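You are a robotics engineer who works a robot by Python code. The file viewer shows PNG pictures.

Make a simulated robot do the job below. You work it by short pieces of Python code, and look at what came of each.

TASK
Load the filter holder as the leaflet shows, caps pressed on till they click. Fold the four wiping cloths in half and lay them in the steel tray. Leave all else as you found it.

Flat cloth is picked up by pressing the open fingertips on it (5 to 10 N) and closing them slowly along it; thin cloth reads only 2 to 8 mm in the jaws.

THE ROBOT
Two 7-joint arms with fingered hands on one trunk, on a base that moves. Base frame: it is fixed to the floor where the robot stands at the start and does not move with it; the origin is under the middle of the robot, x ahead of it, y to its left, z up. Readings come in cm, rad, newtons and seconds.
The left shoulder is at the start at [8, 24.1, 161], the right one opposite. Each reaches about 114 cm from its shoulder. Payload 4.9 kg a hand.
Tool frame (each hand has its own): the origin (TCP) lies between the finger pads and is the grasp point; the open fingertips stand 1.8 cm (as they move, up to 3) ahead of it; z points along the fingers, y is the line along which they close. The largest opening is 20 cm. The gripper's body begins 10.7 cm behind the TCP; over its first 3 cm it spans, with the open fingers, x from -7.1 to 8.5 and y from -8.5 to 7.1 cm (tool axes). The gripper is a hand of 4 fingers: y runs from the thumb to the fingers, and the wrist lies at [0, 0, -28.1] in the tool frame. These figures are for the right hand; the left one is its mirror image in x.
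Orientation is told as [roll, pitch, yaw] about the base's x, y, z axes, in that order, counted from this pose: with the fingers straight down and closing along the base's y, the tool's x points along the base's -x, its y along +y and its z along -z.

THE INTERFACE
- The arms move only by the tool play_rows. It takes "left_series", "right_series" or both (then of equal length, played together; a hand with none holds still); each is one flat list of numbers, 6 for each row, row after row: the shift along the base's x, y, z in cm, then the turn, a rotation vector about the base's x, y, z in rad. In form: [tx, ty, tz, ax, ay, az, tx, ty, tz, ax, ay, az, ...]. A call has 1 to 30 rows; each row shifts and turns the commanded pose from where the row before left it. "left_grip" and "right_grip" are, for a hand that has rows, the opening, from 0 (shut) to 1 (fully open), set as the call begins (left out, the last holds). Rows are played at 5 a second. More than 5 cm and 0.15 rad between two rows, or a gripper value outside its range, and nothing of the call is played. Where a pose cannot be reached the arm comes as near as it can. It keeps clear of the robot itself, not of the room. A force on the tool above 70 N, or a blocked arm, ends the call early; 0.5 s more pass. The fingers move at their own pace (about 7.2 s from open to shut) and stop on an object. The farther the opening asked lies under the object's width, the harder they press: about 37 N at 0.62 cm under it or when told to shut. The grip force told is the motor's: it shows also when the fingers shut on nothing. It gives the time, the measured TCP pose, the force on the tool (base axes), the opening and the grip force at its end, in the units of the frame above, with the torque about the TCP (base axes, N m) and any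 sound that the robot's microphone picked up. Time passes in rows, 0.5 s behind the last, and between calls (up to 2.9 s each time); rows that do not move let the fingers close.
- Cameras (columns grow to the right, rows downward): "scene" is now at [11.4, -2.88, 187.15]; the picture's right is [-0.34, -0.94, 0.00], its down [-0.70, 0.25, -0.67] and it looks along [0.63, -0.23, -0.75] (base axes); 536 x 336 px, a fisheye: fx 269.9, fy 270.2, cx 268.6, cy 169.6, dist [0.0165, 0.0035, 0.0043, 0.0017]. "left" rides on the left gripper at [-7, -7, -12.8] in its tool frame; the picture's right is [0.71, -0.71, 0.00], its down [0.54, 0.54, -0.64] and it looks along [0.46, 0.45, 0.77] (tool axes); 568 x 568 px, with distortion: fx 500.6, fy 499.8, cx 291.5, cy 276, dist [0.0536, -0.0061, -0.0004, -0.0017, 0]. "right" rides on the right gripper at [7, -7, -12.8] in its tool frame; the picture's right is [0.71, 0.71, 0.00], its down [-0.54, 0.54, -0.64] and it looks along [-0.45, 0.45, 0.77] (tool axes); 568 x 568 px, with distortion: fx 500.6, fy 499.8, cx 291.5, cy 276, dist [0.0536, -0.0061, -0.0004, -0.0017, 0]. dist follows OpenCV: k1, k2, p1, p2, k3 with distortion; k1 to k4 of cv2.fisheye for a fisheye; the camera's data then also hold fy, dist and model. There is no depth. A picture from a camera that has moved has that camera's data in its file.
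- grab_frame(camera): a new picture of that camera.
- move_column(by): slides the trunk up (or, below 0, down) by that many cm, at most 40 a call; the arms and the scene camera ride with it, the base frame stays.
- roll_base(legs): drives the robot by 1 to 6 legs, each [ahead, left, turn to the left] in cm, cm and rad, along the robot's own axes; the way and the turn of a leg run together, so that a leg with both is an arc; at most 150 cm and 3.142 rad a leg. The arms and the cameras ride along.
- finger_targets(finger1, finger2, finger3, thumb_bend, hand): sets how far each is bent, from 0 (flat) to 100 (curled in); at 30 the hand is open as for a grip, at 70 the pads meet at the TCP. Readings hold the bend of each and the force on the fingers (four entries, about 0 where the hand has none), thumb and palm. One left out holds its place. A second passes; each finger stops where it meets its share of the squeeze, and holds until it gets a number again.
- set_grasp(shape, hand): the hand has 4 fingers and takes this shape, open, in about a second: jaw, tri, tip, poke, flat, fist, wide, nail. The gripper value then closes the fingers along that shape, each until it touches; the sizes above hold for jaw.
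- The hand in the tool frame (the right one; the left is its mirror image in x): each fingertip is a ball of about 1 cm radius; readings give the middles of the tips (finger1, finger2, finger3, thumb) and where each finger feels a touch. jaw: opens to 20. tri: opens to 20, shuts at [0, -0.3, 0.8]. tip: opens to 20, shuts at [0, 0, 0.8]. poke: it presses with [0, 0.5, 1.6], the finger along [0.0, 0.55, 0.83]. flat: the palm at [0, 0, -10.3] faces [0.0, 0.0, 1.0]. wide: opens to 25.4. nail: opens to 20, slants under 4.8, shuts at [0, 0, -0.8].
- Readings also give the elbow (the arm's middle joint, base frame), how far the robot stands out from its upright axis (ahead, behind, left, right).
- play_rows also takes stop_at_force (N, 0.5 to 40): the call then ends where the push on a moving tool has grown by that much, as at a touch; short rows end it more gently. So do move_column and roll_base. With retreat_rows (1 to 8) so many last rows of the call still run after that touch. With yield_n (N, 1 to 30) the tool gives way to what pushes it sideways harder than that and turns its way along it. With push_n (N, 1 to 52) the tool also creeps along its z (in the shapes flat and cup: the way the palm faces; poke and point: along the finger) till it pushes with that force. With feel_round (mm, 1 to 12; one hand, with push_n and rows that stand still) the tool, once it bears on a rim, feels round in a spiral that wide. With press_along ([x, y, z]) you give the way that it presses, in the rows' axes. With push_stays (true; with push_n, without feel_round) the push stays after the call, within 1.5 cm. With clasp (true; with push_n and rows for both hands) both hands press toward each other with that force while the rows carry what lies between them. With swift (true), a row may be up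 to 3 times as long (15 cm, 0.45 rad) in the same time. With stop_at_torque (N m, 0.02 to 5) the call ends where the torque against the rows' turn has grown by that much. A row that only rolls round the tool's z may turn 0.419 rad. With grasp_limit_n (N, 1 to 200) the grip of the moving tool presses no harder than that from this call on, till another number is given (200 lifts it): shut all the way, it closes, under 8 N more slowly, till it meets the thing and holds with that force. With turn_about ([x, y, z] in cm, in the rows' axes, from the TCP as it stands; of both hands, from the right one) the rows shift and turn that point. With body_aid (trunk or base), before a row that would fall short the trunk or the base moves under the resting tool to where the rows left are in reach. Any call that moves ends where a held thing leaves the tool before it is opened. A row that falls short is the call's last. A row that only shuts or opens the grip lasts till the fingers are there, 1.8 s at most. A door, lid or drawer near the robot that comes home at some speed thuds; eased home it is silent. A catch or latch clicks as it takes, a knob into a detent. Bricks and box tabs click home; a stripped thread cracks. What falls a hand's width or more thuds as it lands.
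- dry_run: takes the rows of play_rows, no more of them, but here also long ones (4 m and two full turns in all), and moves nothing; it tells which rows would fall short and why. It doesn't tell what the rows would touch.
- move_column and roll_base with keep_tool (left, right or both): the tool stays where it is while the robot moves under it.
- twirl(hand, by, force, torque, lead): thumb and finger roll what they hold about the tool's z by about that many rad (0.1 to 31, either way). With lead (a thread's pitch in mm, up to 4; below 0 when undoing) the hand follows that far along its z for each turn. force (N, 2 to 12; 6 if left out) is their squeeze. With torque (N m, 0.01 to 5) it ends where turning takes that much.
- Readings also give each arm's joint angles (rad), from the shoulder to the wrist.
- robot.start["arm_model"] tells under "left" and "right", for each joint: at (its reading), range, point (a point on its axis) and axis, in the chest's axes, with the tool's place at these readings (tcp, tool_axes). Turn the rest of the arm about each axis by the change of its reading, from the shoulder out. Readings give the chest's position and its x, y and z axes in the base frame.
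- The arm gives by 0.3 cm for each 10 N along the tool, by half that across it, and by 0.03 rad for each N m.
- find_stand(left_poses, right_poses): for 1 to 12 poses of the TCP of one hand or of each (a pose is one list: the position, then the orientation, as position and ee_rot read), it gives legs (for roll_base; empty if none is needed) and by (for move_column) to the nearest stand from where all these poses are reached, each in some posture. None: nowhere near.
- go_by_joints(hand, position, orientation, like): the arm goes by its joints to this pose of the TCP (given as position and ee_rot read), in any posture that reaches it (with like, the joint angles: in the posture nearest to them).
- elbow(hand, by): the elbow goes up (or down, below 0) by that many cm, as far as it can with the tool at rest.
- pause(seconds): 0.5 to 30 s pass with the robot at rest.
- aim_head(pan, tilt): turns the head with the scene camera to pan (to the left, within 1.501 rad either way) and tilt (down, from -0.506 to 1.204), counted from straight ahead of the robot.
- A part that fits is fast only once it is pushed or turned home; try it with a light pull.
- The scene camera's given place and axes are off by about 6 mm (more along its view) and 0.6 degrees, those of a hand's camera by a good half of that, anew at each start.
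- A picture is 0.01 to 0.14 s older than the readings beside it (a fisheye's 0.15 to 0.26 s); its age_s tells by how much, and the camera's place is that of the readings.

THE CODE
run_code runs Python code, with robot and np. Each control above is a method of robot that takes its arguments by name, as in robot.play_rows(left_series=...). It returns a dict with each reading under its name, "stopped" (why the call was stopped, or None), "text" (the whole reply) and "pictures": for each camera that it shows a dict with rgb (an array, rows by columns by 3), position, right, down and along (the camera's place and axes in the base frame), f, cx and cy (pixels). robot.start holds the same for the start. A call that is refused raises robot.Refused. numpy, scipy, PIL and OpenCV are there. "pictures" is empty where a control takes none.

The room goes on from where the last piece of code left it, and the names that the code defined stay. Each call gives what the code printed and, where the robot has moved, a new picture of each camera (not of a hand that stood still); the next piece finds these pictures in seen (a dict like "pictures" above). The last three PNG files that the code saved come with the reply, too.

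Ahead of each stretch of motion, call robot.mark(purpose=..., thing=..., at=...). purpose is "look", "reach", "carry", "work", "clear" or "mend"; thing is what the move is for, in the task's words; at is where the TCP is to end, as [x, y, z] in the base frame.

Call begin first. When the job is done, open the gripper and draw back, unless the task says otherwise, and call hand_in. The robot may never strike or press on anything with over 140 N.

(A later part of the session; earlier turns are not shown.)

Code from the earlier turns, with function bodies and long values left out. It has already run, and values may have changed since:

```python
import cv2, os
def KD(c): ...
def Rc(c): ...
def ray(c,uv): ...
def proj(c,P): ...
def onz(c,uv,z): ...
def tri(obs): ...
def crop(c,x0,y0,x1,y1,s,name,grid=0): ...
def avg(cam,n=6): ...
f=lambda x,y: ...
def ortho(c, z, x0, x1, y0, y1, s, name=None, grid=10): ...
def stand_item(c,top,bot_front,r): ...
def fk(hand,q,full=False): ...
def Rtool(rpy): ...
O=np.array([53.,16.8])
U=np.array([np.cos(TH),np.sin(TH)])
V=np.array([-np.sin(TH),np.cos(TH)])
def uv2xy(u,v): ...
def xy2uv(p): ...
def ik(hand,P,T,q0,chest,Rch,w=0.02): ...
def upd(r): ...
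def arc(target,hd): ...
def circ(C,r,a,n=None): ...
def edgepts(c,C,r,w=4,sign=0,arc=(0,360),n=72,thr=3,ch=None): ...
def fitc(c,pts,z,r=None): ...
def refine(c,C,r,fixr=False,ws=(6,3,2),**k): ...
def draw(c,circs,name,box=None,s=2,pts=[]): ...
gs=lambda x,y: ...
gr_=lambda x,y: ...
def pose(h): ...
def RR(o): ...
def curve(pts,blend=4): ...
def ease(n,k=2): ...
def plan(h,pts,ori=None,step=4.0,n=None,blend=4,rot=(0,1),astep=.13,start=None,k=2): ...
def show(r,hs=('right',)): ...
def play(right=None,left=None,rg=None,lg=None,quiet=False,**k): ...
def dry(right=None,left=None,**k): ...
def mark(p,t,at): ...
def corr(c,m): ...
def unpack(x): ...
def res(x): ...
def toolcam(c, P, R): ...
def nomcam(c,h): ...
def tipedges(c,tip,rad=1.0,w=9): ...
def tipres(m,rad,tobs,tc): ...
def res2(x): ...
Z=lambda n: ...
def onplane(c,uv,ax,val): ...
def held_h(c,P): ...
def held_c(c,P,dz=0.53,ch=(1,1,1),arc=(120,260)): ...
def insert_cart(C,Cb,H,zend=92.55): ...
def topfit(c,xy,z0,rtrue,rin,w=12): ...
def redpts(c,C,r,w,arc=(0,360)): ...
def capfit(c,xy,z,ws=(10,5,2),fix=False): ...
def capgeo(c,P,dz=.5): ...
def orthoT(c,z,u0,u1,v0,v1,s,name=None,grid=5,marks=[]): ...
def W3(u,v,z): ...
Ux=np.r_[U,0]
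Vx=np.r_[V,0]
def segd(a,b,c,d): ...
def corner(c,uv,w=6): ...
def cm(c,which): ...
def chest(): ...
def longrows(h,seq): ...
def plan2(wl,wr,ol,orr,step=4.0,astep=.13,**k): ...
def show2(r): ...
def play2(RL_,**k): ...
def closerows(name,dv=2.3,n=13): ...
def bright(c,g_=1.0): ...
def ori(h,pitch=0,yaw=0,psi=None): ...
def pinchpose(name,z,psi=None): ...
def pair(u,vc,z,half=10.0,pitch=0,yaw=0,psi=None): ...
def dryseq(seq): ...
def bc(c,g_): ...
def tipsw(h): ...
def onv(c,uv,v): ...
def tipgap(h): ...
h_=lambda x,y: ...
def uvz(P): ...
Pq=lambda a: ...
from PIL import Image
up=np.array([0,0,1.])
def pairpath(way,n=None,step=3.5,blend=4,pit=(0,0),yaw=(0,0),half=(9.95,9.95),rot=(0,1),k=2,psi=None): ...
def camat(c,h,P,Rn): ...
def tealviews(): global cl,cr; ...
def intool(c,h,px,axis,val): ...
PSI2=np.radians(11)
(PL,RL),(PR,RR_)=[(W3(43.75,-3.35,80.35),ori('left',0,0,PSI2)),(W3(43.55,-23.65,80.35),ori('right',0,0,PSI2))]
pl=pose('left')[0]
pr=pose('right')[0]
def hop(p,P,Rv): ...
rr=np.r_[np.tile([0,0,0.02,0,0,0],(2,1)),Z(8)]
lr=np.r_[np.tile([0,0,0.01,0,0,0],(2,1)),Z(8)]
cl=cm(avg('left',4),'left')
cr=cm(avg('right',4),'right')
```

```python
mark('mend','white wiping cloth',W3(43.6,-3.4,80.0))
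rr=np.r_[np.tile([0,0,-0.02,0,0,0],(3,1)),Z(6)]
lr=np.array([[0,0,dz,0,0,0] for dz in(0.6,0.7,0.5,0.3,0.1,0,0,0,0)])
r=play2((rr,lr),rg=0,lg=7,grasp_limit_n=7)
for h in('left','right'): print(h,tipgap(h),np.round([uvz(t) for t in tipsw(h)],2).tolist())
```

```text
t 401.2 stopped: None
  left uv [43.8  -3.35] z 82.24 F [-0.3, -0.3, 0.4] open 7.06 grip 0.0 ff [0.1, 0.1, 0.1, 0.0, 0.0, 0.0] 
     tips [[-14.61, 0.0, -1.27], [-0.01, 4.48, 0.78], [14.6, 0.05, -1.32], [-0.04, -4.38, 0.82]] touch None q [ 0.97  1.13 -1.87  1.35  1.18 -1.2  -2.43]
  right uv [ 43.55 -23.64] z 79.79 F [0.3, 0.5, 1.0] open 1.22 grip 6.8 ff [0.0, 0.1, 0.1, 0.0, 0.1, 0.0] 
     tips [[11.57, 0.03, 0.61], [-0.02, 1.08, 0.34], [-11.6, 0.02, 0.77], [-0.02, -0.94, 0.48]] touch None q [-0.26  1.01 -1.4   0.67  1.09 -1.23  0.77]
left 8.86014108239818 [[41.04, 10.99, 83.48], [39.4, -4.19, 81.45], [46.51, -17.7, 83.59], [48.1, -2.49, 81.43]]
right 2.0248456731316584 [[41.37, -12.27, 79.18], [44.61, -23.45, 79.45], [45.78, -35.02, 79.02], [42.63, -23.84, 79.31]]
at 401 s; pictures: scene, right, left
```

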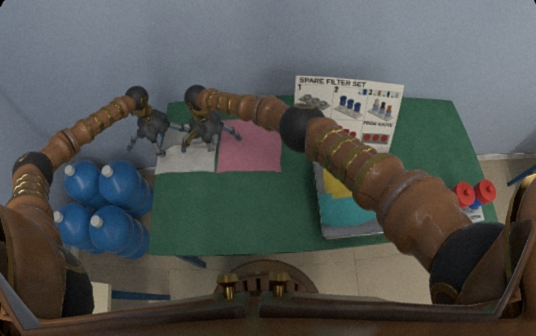

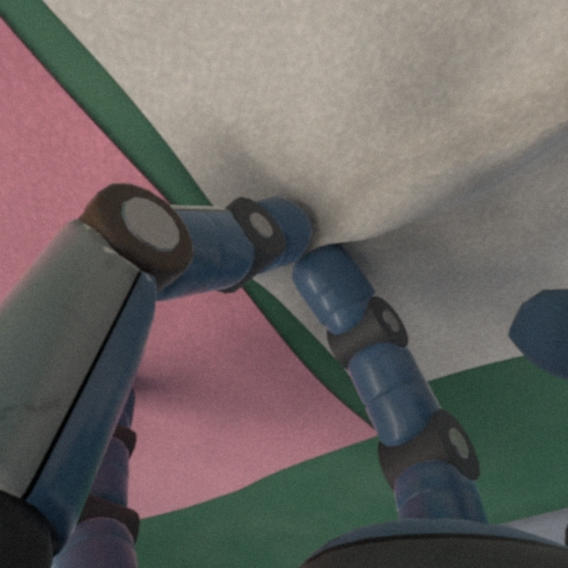

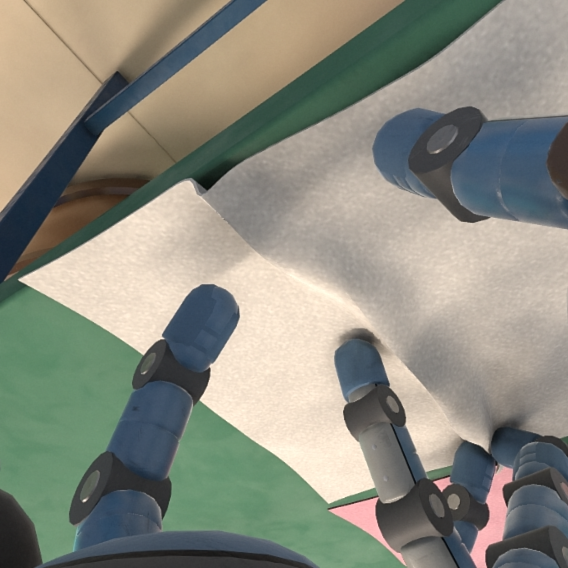

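```python
rr=np.diff(ease(5,2))[:,None]*np.array([0,0,4.0,0,0,0])
r=play(rr)
cl=cm(avg('left',4),'left'); cr=cm(avg('right',4),'right')
orthoT(cl,78.2,26,60,-32,5,22,'o_l.png'); Image.fromarray(cl['rgb']).resize((852,852),Image.LANCZOS).save('zl.png')
```

```text
t 402.5 stopped: None
  right pos [99.39 -0.55 83.8 ] rot [-0.003, 0.0, -1.239] F [-0.3, -1.8, 0.6] T [0.21, 0.06, -0.04] open 1.22 grip 7.1 ff [0.1, 0.0, 0.1, 0.1, 0.0, 0.0] q [-0.19  1.03 -1.41  0.82  1.06 -1.32  0.83] elbow [80.1, -35.8, 124.5]
  > right joints allow a turn about the tool's z of: [2.269, -3.84]
at 403 s; pictures: scene, right, o_l.png, zl.png
```

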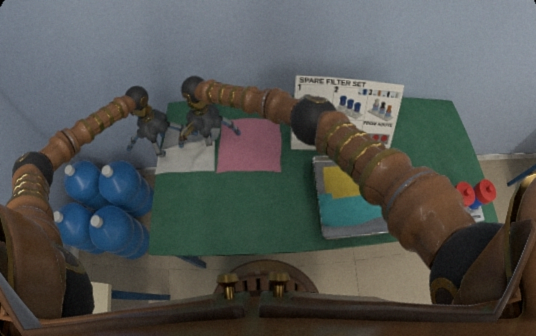

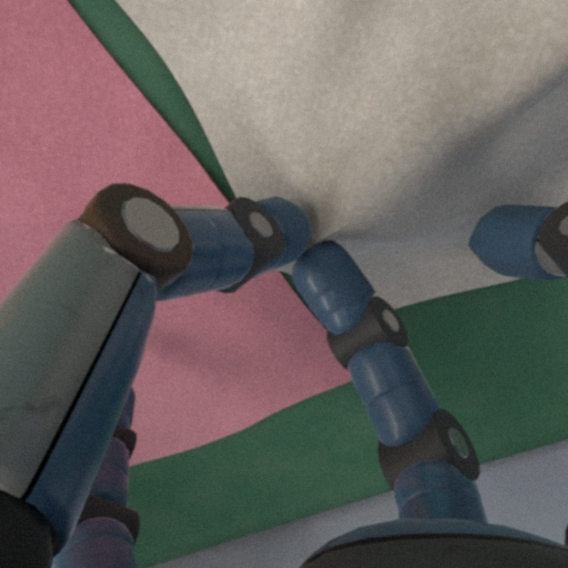

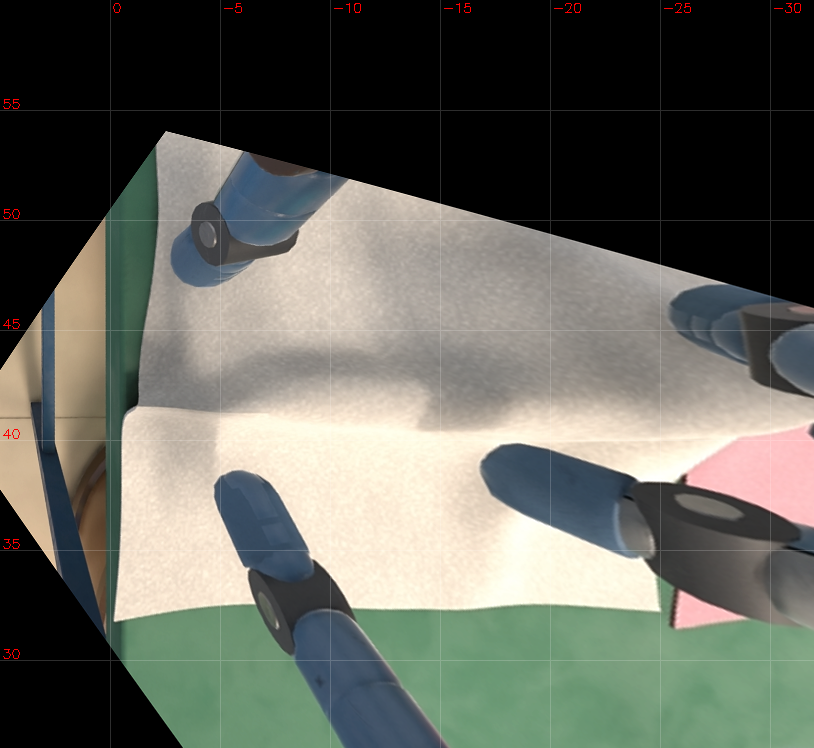

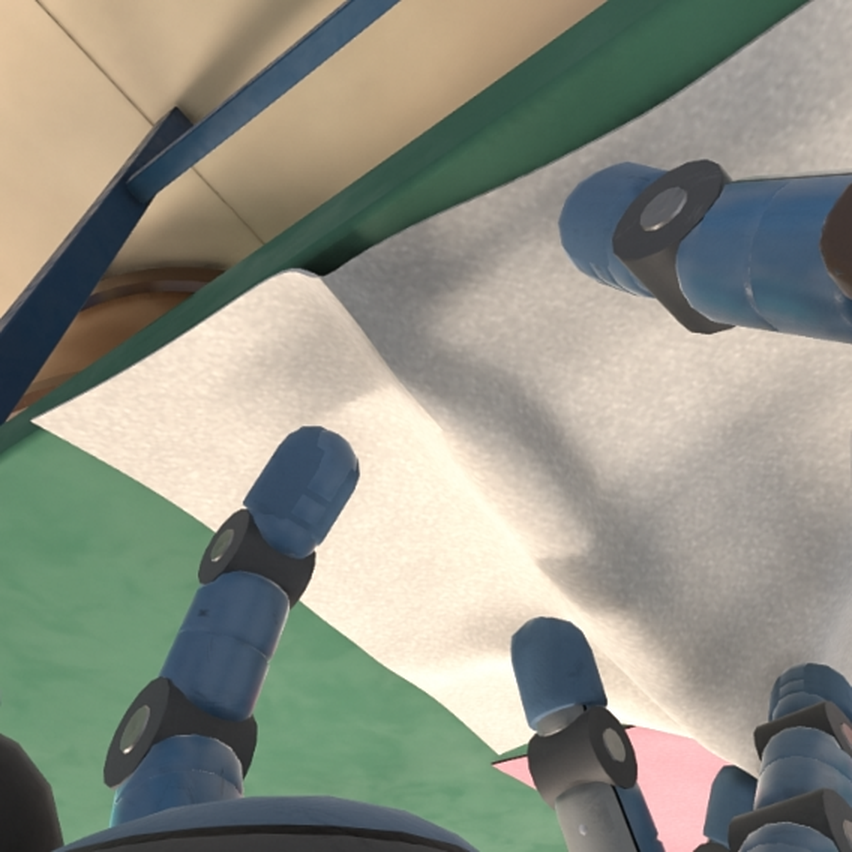

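```python
pl=pose('left')[0]; PL=W3(44.2,-4.3,80.3)
lr=plan('left',[PL+0.9*up,PL],ori('left',0,0,PSI2),n=4,blend=0.5)
r=play(None,lr)
r=play(None,Z(7),push_n=10)
print(np.round([uvz(t) for t in tipsw('left')],2).tolist())
```

```text
t 404.0 stopped: None
  left pos [97.35 18.74 80.4 ] rot [-0.002, 0.002, 1.902] F [-1.1, -1.3, 1.3] T [0.06, -0.37, -0.1] open 7.06 grip 0.0 ff [0.1, 0.0, 0.1, 0.1, 0.0, 0.0] q [ 0.94  1.11 -1.87  1.3   1.17 -1.18 -2.44] elbow [60.3, 28.6, 125.9]
  > left joints allow a turn about the tool's z of: [0.524, -5.934]
t 405.9 stopped: None
  left pos [97.38 18.72 79.98] rot [0.002, 0.002, 1.901] F [-1.9, 0.5, 10.1] T [-0.01, -0.31, 0.01] open 7.04 grip 0.0 ff [0.0, 0.0, 0.1, 0.0, 0.0, 0.1] q [ 0.93  1.1  -1.87  1.28  1.17 -1.18 -2.45] elbow [60.5, 28.3, 125.6]
  > left_mean force: [-1.73, -0.16, 7.56]
  > right_mean force: [-0.36, -1.66, 0.57]
  > left joints allow a turn about the tool's z of: [0.524, -5.934]
[[41.45, 10.06, 81.22], [39.89, -5.04, 79.19], [46.93, -18.63, 81.33], [48.62, -3.38, 79.08]]
at 406 s; pictures: scene, left
```

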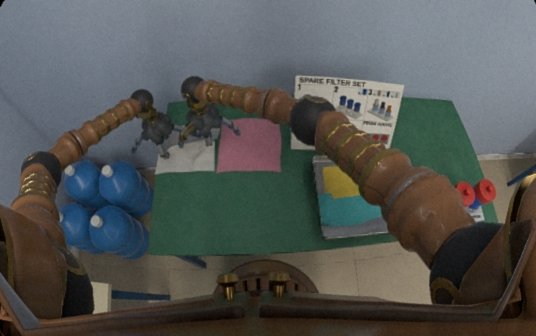

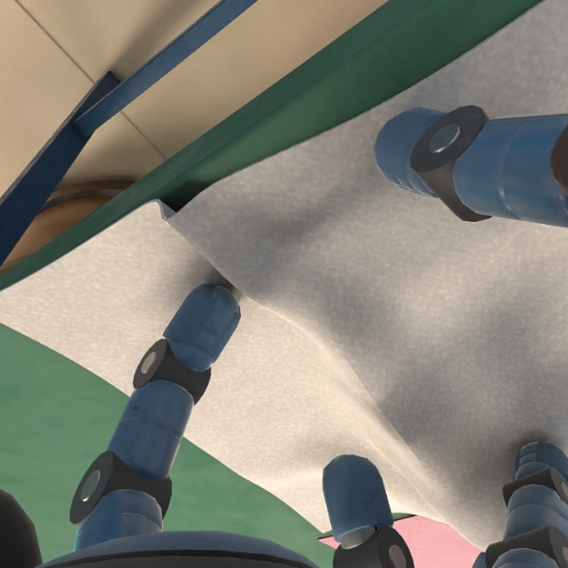

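```python
lr=np.r_[[np.r_[0,0,-0.04,-0.012*Vx]],np.tile([0,0,-0.04,0,0,0],(5,1)),Z(8)]
r=play(None,lr,lg=0,push_n=9,grasp_limit_n=12)
print(tipgap('left'),np.round([uvz(t) for t in tipsw('left')],2).tolist())
```

```text
t 409.2 stopped: None
  left pos [97.38 18.67 79.71] rot [-0.012, 0.003, 1.901] F [-0.6, -0.3, 0.8] T [0.0, -0.19, -0.1] open 2.48 grip 12.3 ff [0.0, 0.0, 0.0, 0.0, 0.0, 0.0] q [ 0.94  1.1  -1.87  1.3   1.15 -1.17 -2.44] elbow [60.1, 28.5, 125.4]
  > left_mean force: [0.22, -0.38, 8.32]
  > right_mean force: [-0.41, -1.71, 0.64]
  > left joints allow a turn about the tool's z of: [0.524, -5.934]
2.17239499170846 [[41.64, 9.14, 80.25], [41.51, -4.84, 79.37], [46.75, -17.75, 80.31], [43.64, -4.45, 79.49]]
at 409 s; pictures: scene, left
```

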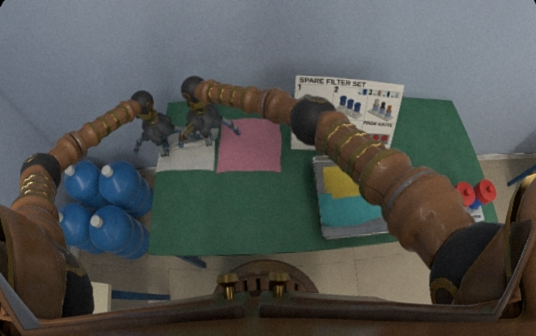

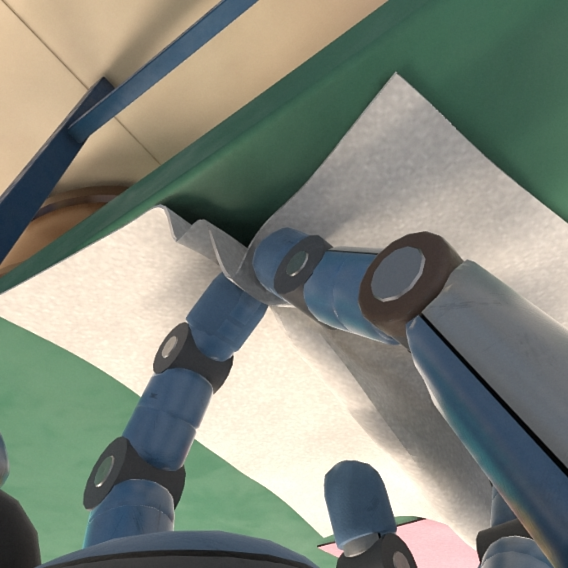

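```python
mark('work','white wiping cloth',W3(43.5,-23.7,88))
e=np.diff(ease(7,2))[:,None]
lr=e*np.r_[W3(45.0,-3.9,88.0)-pose('left')[0],0.012*Vx]; rr=e*np.r_[W3(43.5,-23.7,88.0)-pose('right')[0],0,0,0]
r=play2((rr,lr))
cs=cm(avg('scene',8),'scene'); cl=cm(avg('left',4),'left'); cr=cm(avg('right',4),'right')
orthoT(cl,78.2,26,60,-32,5,22,'o_l.png'); orthoT(cr,78.2,26,60,-32,5,22,'o_r.png'); orthoT(cs,78.2,26,60,-56,5,16,'o_s.png')
for h in('left','right'): print(h,tipgap(h),np.round([uvz(t) for t in tipsw(h)[[1,3]]],2).tolist())
```

```text
t 411.4 stopped: None
  left uv [45.04 -3.79] z 88.09 F [-0.2, -1.0, -1.0] open 1.79 grip 12.0 ff [0.0, 0.0, 0.1, 0.0, 0.0, 0.0] 
     tips [[-11.65, 0.04, 0.61], [0.04, 2.81, 0.49], [11.67, 0.0, 0.58], [-0.02, 0.76, 0.53]] touch None q [ 0.97  1.2  -1.82  1.42  1.22 -1.28 -2.4 ]
  right uv [ 43.51 -23.72] z 88.03 F [0.2, -0.3, -0.3] open 1.22 grip 7.1 ff [0.1, 0.0, 0.0, 0.0, 0.1, 0.0] 
     tips [[11.57, 0.03, 0.61], [-0.02, 1.08, 0.34], [-11.6, 0.02, 0.77], [0.03, -0.99, 0.5]] touch None q [-0.13  1.06 -1.42  0.94  1.07 -1.39  0.89]
left 2.0512679005922165 [[42.29, -4.36, 87.6], [44.29, -3.92, 87.56]]
right 2.076776348093362 [[44.57, -23.54, 87.69], [42.53, -23.88, 87.53]]
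at 412 s; pictures: scene, right, left, o_l.png, o_r.png, o_s.png
```

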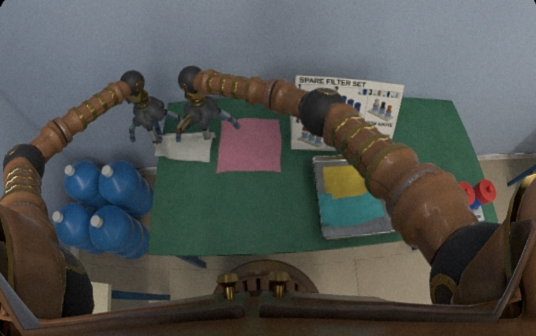

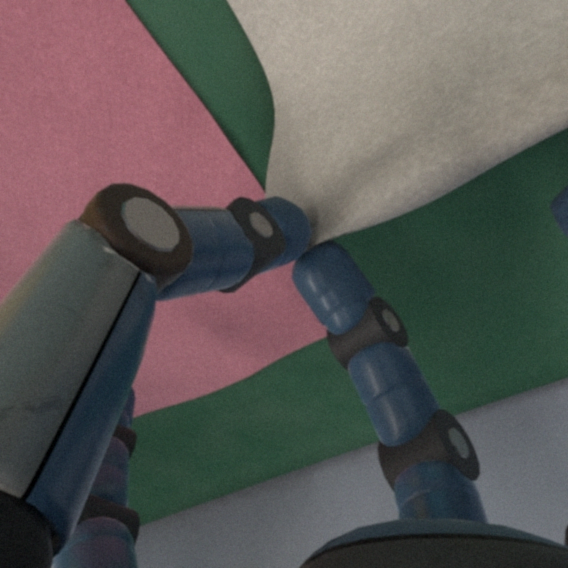

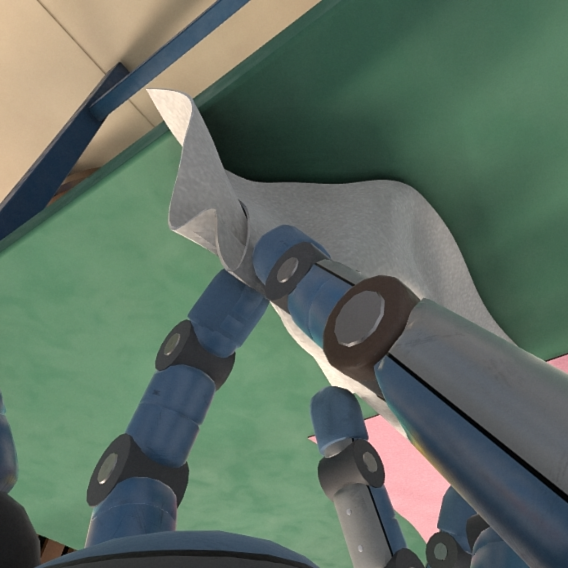

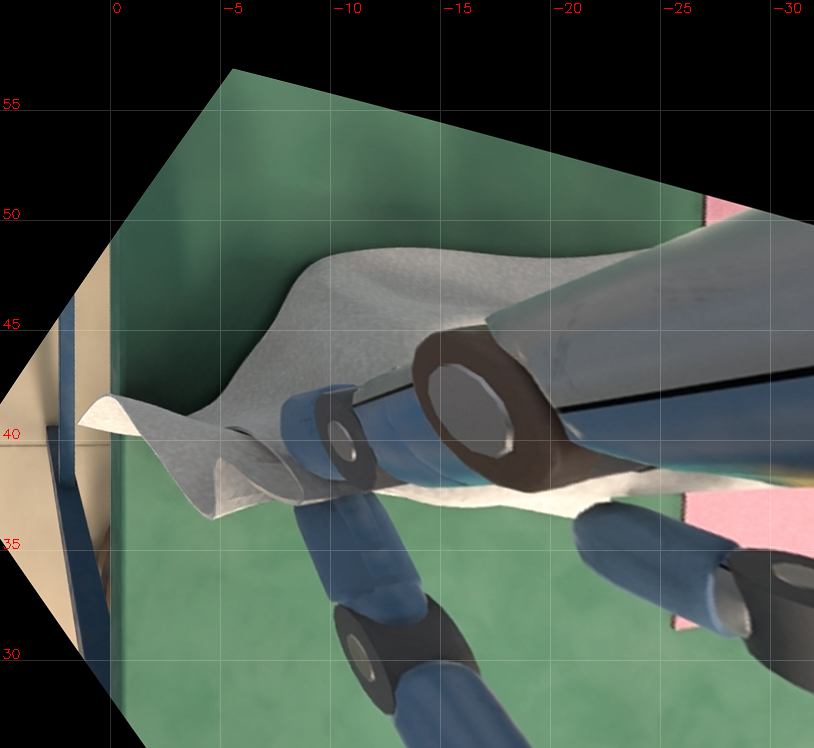

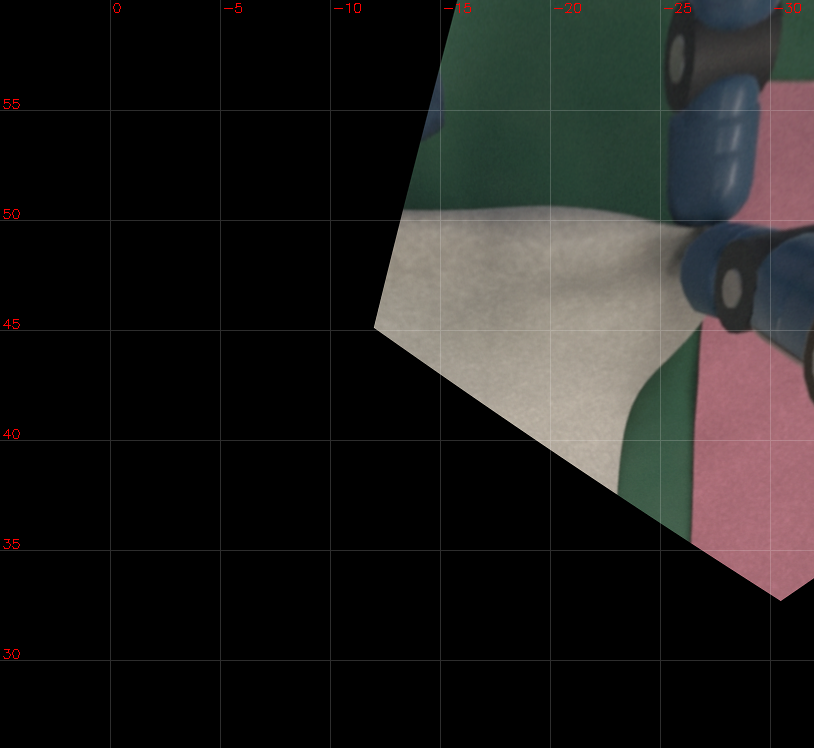

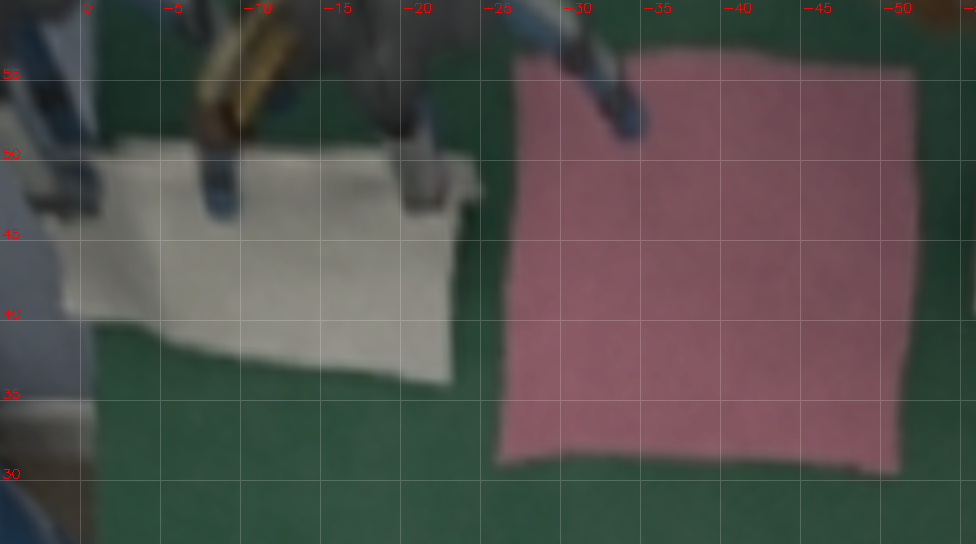

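```python
def both(way,n=None,step=3.0,blend=4,k=3,dpitch=0,rot=(0,1),dl=(0,0,0)):
    """move both hands together; way is for the middle of the two pinch points; dl is an extra (u,v,z) shift of the left hand"""
    m0=(tipsw('left')[[1,3]].mean(0)+tipsw('right')[[1,3]].mean(0))/2
    C=curve([m0]+[W3(*w) for w in way],blend); L=np.r_[0,np.cumsum(np.linalg.norm(np.diff(C,axis=0),axis=1))]
    if n is None:
        n=1
        while np.diff(ease(n,k)).max()*L[-1]>step: n+=1
    s=ease(n,k); M=np.array([np.interp(s*L[-1],L,C[:,j]) for j in range(3)]).T
    a=np.clip((s-rot[0])/(rot[1]-rot[0]),0,1); out=[]
    for h in('right','left'):
        t=tipsw(h)[[1,3]].mean(0); off=pose(h)[0]-t
        P=np.array([M[i]+(t-m0)+Pq(dpitch*a[i]).apply(off) for i in range(n+1)])
        if h=='left': P=P+a[:,None]*(dl[0]*Ux+dl[1]*Vx+dl[2]*up)
        out.append(np.c_[np.diff(P,axis=0),np.diff(a)[:,None]*Vx*dpitch])
    return tuple(out)
m=uvz((tipsw('left')[[1,3]].mean(0)+tipsw('right')[[1,3]].mean(0))/2); print(m)
rows=both([(42.5,-14.5,98.0),(27,-30,98.0),(17,-68,97.5),(16,-79,96.5)],step=3.6,blend=6,k=3)
print(len(rows[0])); pr=pose('right')[0]; print(np.round([uvz(p) for p in pr+np.cumsum(rows[0][:,:3],0)],1).tolist()); dry(*rows)
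```

```text
[ 43.42 -13.93  87.59]
26
[[43.4, -23.8, 88.9], [43.3, -23.9, 90.6], [43.0, -24.0, 93.2], [42.0, -24.9, 96.4], [39.9, -27.0, 98.2], [37.4, -29.5, 98.4], [35.0, -31.9, 98.4], [32.5, -34.4, 98.4], [30.1, -36.9, 98.4], [28.0, -39.8, 98.4], [26.5, -42.9, 98.4], [25.4, -46.2, 98.4], [24.5, -49.6, 98.3], [23.6, -53.0, 98.3], [22.7, -56.4, 98.2], [21.8, -59.7, 98.2], [20.9, -63.1, 98.1], [20.1, -66.5, 98.1], [19.2, -69.9, 98.0], [18.3, -73.3, 98.0], [17.5, -76.7, 97.9], [17.0, -80.1, 97.7], [16.6, -83.6, 97.4], [16.3, -86.2, 97.2], [16.2, -87.9, 97.0], [16.1, -88.8, 96.9]]
dry: every row is in reach
left fingertips at the last pose, as now bent (base frame): [[76.2, -38.0, 96.4], [77.3, -49.9, 96.5], [83.8, -60.0, 96.4], [79.3, -49.2, 96.5]]
right fingertips at the last pose, as now bent (base frame): [[77.5, -57.9, 96.4], [82.4, -68.5, 96.6], [85.1, -79.9, 96.3], [80.5, -69.2, 96.4]]
at 412 s; pictures: scene
```

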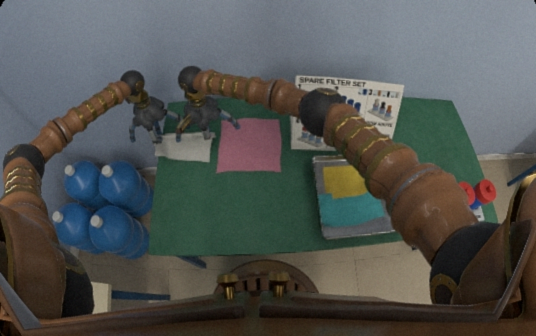

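```python
rows=both([(42.5,-14.5,98.0),(26,-31,97.5),(23,-40,97.0)],step=3.4,blend=6,k=3)
mark('carry','white wiping cloth',W3(18,-88,83))
r=play2(rows)
cs=cm(avg('scene',10),'scene'); cl=cm(avg('left',4),'left'); cr=cm(avg('right',4),'right')
def vert(c,u,v0,v1,z0,z1,name,s=22,gain=1.4):
    vs=np.arange(v1,v0,-1/s); zs=np.arange(z1,z0,-1/s); Zg,Vg=np.meshgrid(zs,vs,indexing='ij')
    P=np.c_[O+u*U+Vg.ravel()[:,None]*V,Zg.ravel()]
    uv=proj(c,P).reshape(Zg.shape+(2,)).astype(np.float32); I=np.clip(cv2.remap(c['rgb'],uv[...,0],uv[...,1],cv2.INTER_CUBIC)*gain,0,255).astype(np.uint8)
    for z in range(int(z0)+1,int(z1),2): y=int((z1-z)*s); cv2.line(I,(0,y),(15,y),(255,0,0),1); cv2.putText(I,str(z),(16,y+4),0,.4,(255,0,0),1)
    for v in range(int(np.ceil(v0/5)*5),int(v1),5): x=int((v1-v)*s); cv2.line(I,(x,0),(x,15),(255,0,0),1); cv2.putText(I,str(v),(x,28),0,.4,(255,0,0),1)
    Image.fromarray(I).save(name)
vert(cs,23,-60,-20,78,102,'vs.png')
Image.fromarray(cl['rgb'][20:340,120:440]).resize((960,960),Image.LANCZOS).save('zl.png')
```

```text
t 416.2 stopped: None
  left uv [ 24.55 -29.98] z 97.46 F [-0.2, -1.7, 0.1] open 1.79 grip 12.2 ff [0.1, 0.1, 0.1, 0.1, 0.0, 0.1] 
     tips [[-11.65, 0.04, 0.61], [0.04, 2.81, 0.49], [11.67, 0.0, 0.58], [-0.02, 0.76, 0.53]] touch None q [ 0.87  1.16 -1.87  2.15  1.06 -1.57 -1.6 ]
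  right uv [ 23.05 -49.86] z 97.39 F [0.5, 1.7, -0.3] open 1.2 grip 6.6 ff [0.1, 0.1, 0.0, 0.1, 0.1, 0.0] 
     tips [[11.57, 0.03, 0.61], [-0.02, 1.08, 0.34], [-11.6, 0.02, 0.77], [0.03, -0.99, 0.5]] touch None q [ 0.77  0.98 -1.77  2.14  0.97 -1.73  1.19]
at 417 s; pictures: scene, right, left, vs.png, zl.png
```

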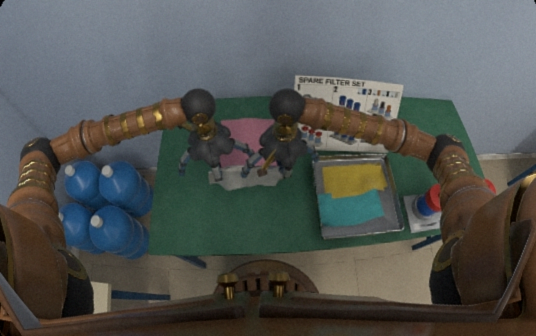

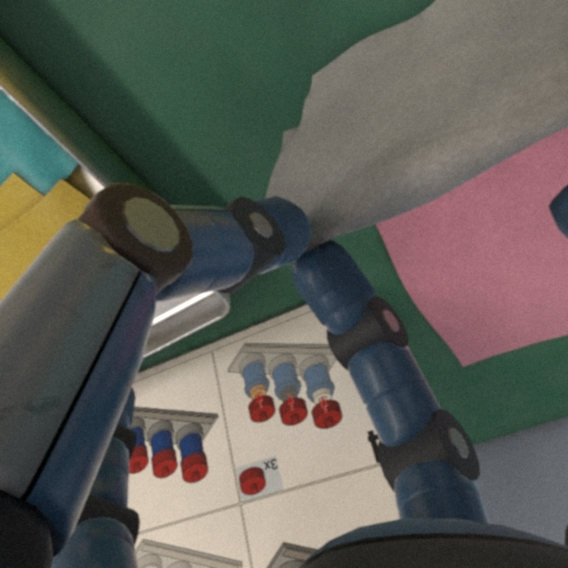

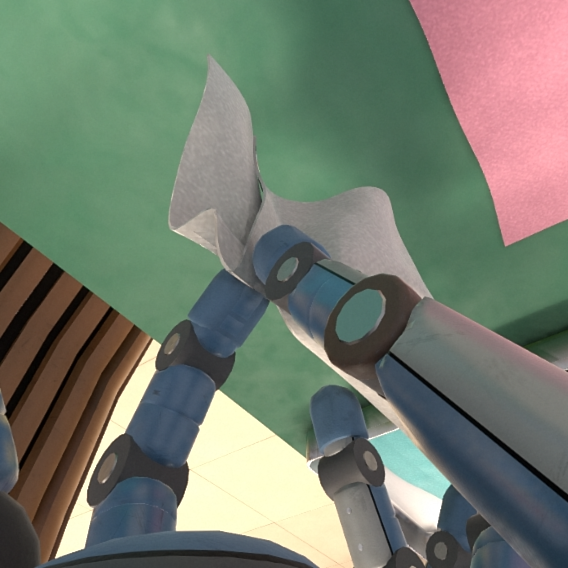

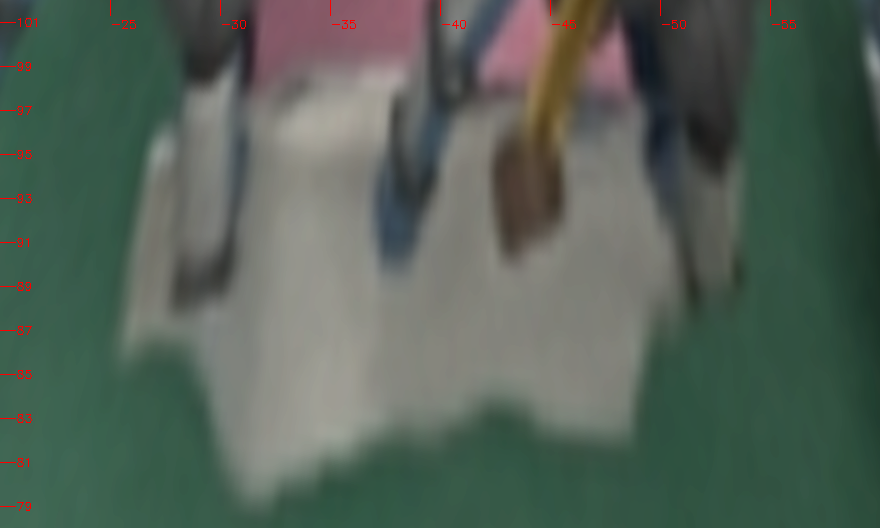

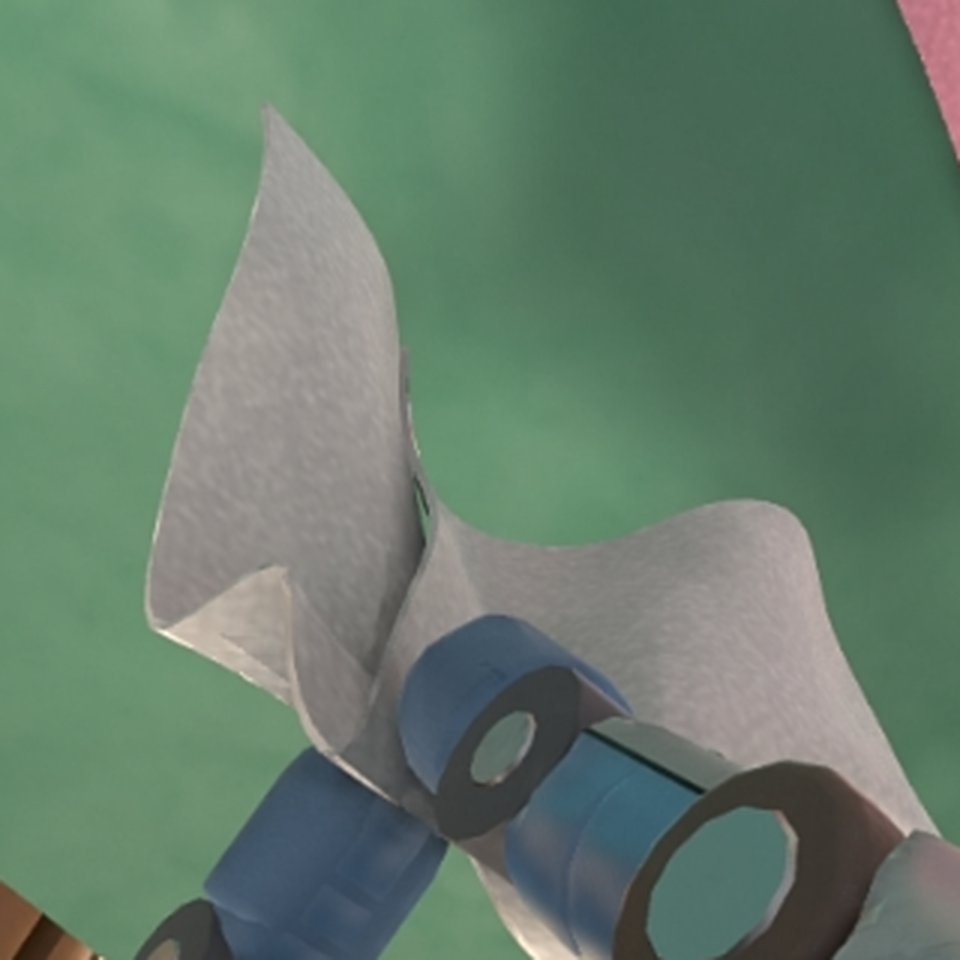

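```python
mark('mend','white wiping cloth',W3(11,-46,81.5))
rows=both([(24.5,-37.5,91.5),(22.0,-36.5,88.0),(10.5,-36.5,80.9)],step=1.7,blend=2,k=2,dpitch=-0.15,rot=(0,0.5),dl=(0,0.4,0.2))
print(len(rows[0])); dry(*rows)
r=play2(rows)
cs=cm(avg('scene',8),'scene'); cl=cm(avg('left',4),'left'); cr=cm(avg('right',4),'right')
orthoT(cl,78.5,2,32,-56,-18,24,'o_l.png'); cr2=dict(cr); cr2['rgb']=np.clip(cr['rgb']*1.4,0,255).astype(np.uint8); orthoT(cr2,78.5,2,32,-56,-18,24,'o_r.png')
for h in('left','right'): print(h,tipgap(h),np.round([uvz(t) for t in tipsw(h)],2).tolist())
```

```text
17
dry: every row is in reach
left fingertips at the last pose, as now bent (base frame): [[64.8, 3.8, 80.9], [65.9, -8.1, 80.9], [72.3, -18.2, 81.5], [67.9, -7.4, 81.2]]
right fingertips at the last pose, as now bent (base frame): [[66.2, -16.5, 80.4], [71.0, -27.2, 81.1], [73.8, -38.5, 80.9], [69.2, -27.8, 80.6]]
t 420.3 stopped: None
  left uv [ 11.96 -25.92] z 81.78 F [0.1, -2.7, 0.8] open 1.79 grip 11.6 ff [0.0, 0.0, 0.1, 0.1, 0.0, 0.0] 
     tips [[-11.65, 0.04, 0.61], [0.04, 2.81, 0.49], [11.67, 0.0, 0.58], [-0.02, 0.76, 0.53]] touch None q [ 1.13  1.03 -2.43  2.23  0.45 -1.35 -1.46]
  right uv [ 10.53 -46.2 ] z 81.33 F [0.9, 0.7, -0.3] open 1.2 grip 7.2 ff [0.0, 0.0, 0.1, 0.0, 0.1, 0.1] 
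     tips [[11.57, 0.03, 0.61], [-0.02, 1.08, 0.34], [-11.6, 0.02, 0.77], [-0.02, -0.9, 0.5]] touch None q [ 0.83  0.81 -2.27  2.12  0.44 -1.54  1.42]
left 2.0512679005922165 [[9.81, -14.49, 80.84], [9.31, -26.5, 80.89], [14.25, -37.38, 81.53], [11.3, -26.05, 81.14]]
right 1.986454127333425 [[8.46, -34.84, 80.41], [11.63, -46.01, 81.15], [12.84, -57.58, 80.9], [9.73, -46.39, 80.71]]
at 420 s; pictures: scene, right, left, o_l.png, o_r.png
```

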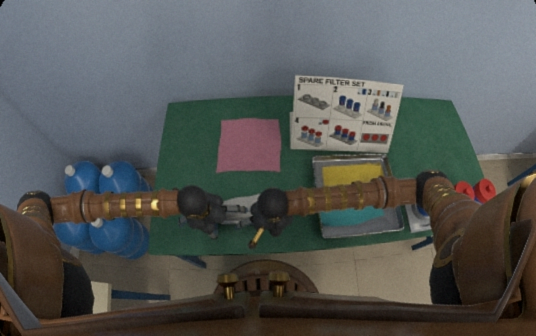

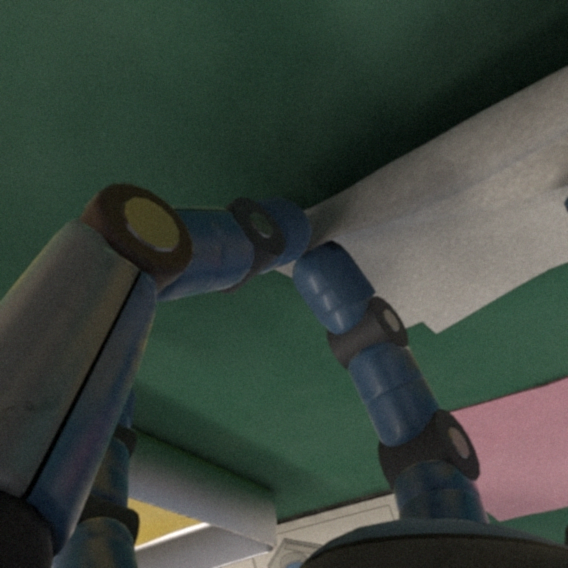

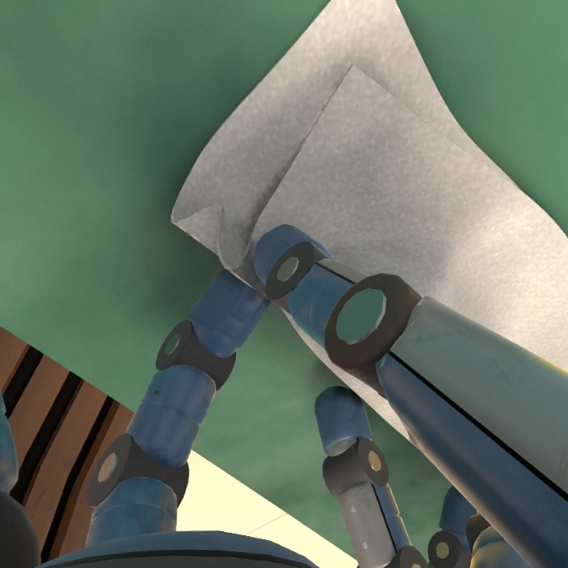

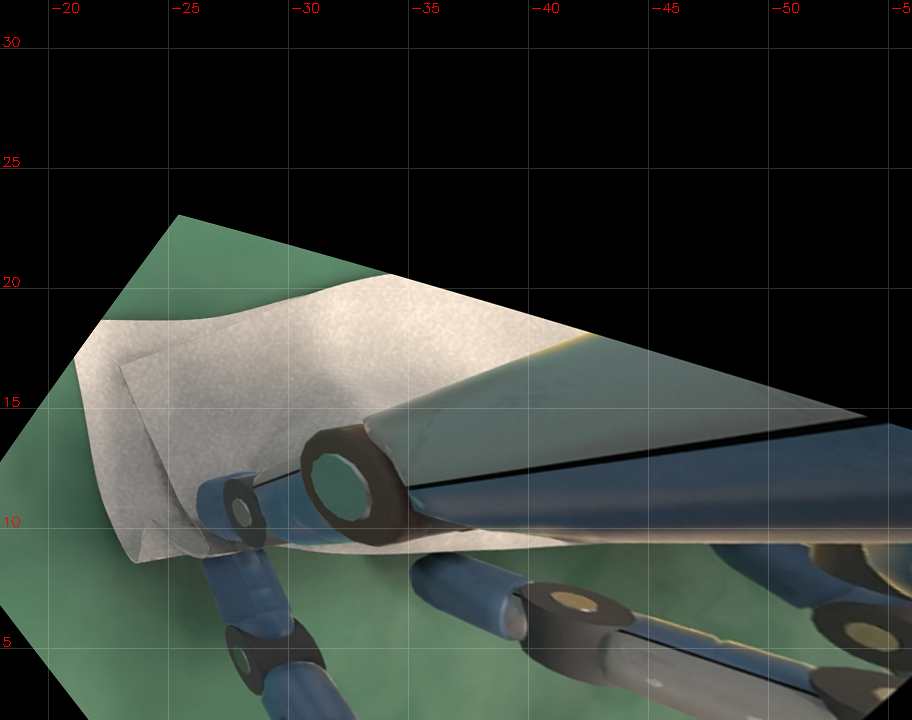

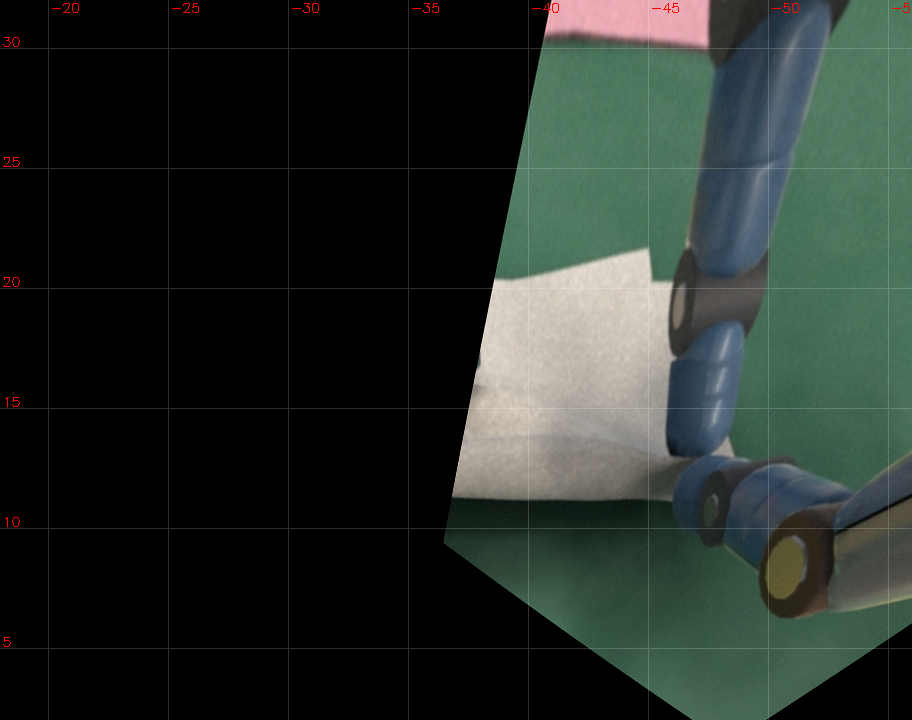

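```python
lr=np.array([np.r_[du*Ux+dz*up,0,0,0] for du,dz in ((-0.3,0),(-0.35,0),(-0.4,0),(-0.4,0.1),(-0.4,0.3),(-0.3,0.7),(-0.2,0.9),(-0.1,0.6))])
r=play(None,lr,lg=3.0)
cl=cm(avg('left',4),'left'); cr=cm(avg('right',4),'right')
orthoT(cl,78.5,0,26,-50,-16,28,'o_l.png'); Image.fromarray(cl['rgb'][0:340,100:440]).resize((1020,1020),Image.LANCZOS).save('zl.png')
```

```text
t 422.4 stopped: None
  left pos [66.01 -7.56 84.4 ] rot [-0.147, 0.028, 1.901] F [0.1, -1.9, 1.4] T [0.41, -0.19, 0.09] open 3.1 grip 0.0 ff [0.1, 0.0, 0.0, 0.0, 0.1, 0.0] q [ 1.15  1.05 -2.45  2.32  0.43 -1.41 -1.42] elbow [51.0, 30.7, 121.9]
  > left joints allow a turn about the tool's z of: [1.92, -1.745]
at 422 s; pictures: scene, left, o_l.png, zl.png
```

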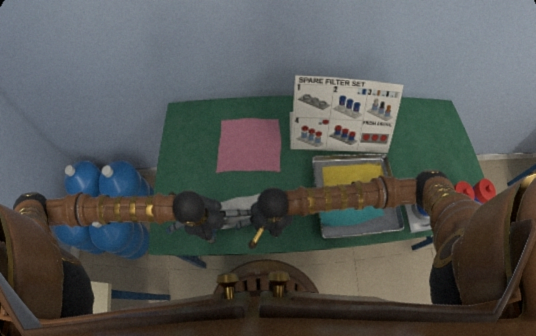

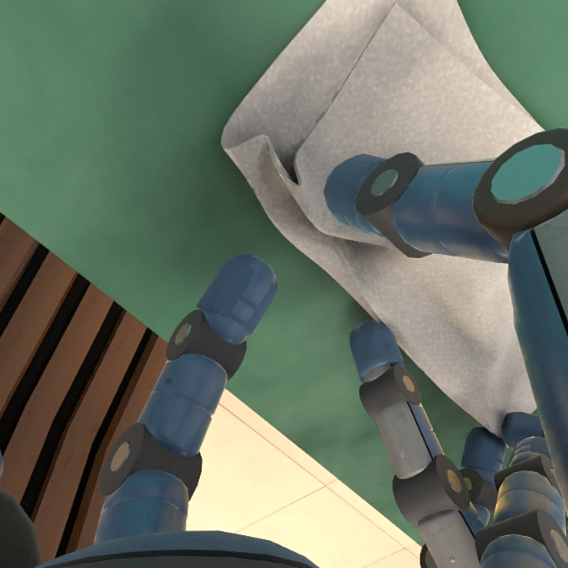

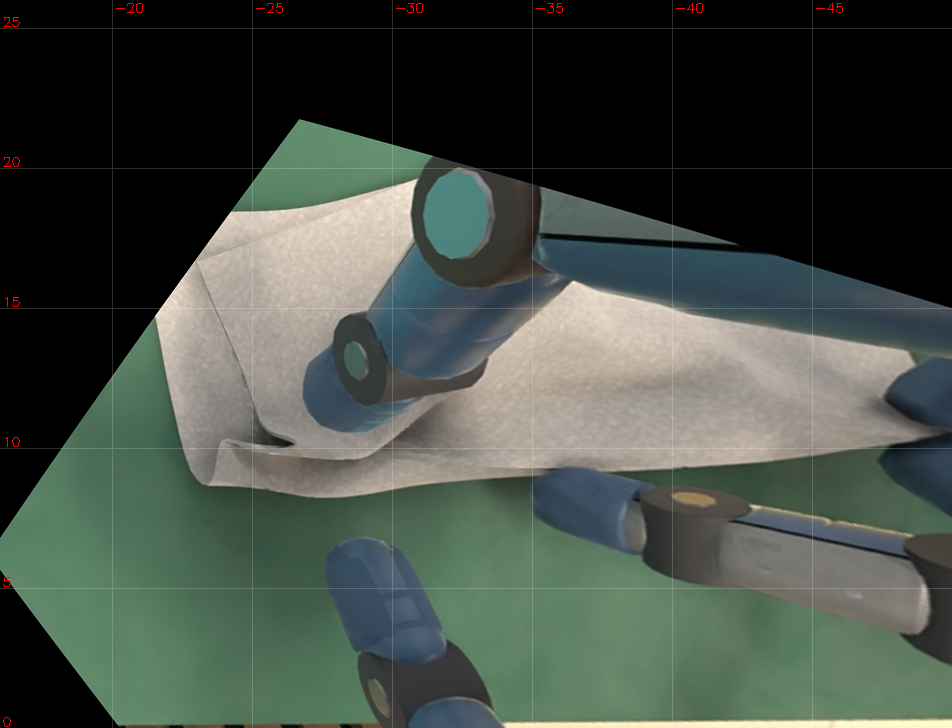

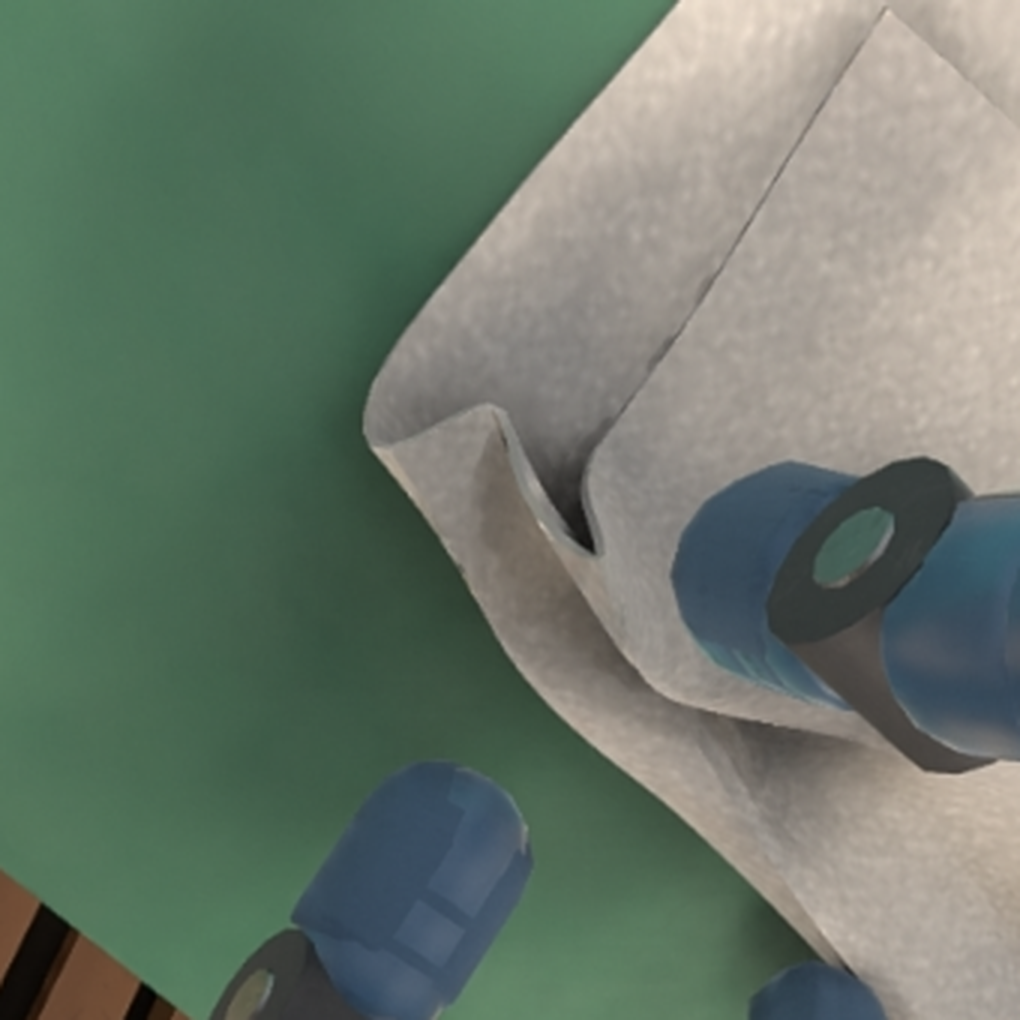

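```python
lr=plan('left',[W3(7.3,-25.7,82.9),W3(7.5,-25.7,81.7),W3(9.1,-25.7,80.7),W3(9.1,-25.7,80.25)],ori('left',-0.09,0,PSI2),n=10,blend=0.6)
mark('mend','white wiping cloth',W3(9.1,-25.7,80.2))
r=play(None,lr,lg=2.3)
print(np.round([uvz(t) for t in tipsw('left')],2).tolist())
cl=cm(avg('left',4),'left'); Image.fromarray(cl['rgb'][60:360,130:430]).resize((900,900),Image.LANCZOS).save('zl.png')
```

```text
t 424.6 stopped: None
  left pos [65.61 -7.41 80.25] rot [-0.092, 0.018, 1.906] F [-0.3, -0.8, 0.4] T [0.06, -0.29, -0.01] open 2.3 grip 0.1 ff [0.0, 0.1, 0.0, 0.0, 0.0, 0.0] q [ 1.14  1.02 -2.47  2.21  0.47 -1.34 -1.46] elbow [51.0, 29.9, 120.8]
  > left joints allow a turn about the tool's z of: [1.92, -1.745]
[[6.1, -11.42, 81.33], [7.2, -26.17, 79.2], [11.83, -40.06, 81.78], [11.25, -25.37, 79.69]]
at 425 s; pictures: scene, left, zl.png
```

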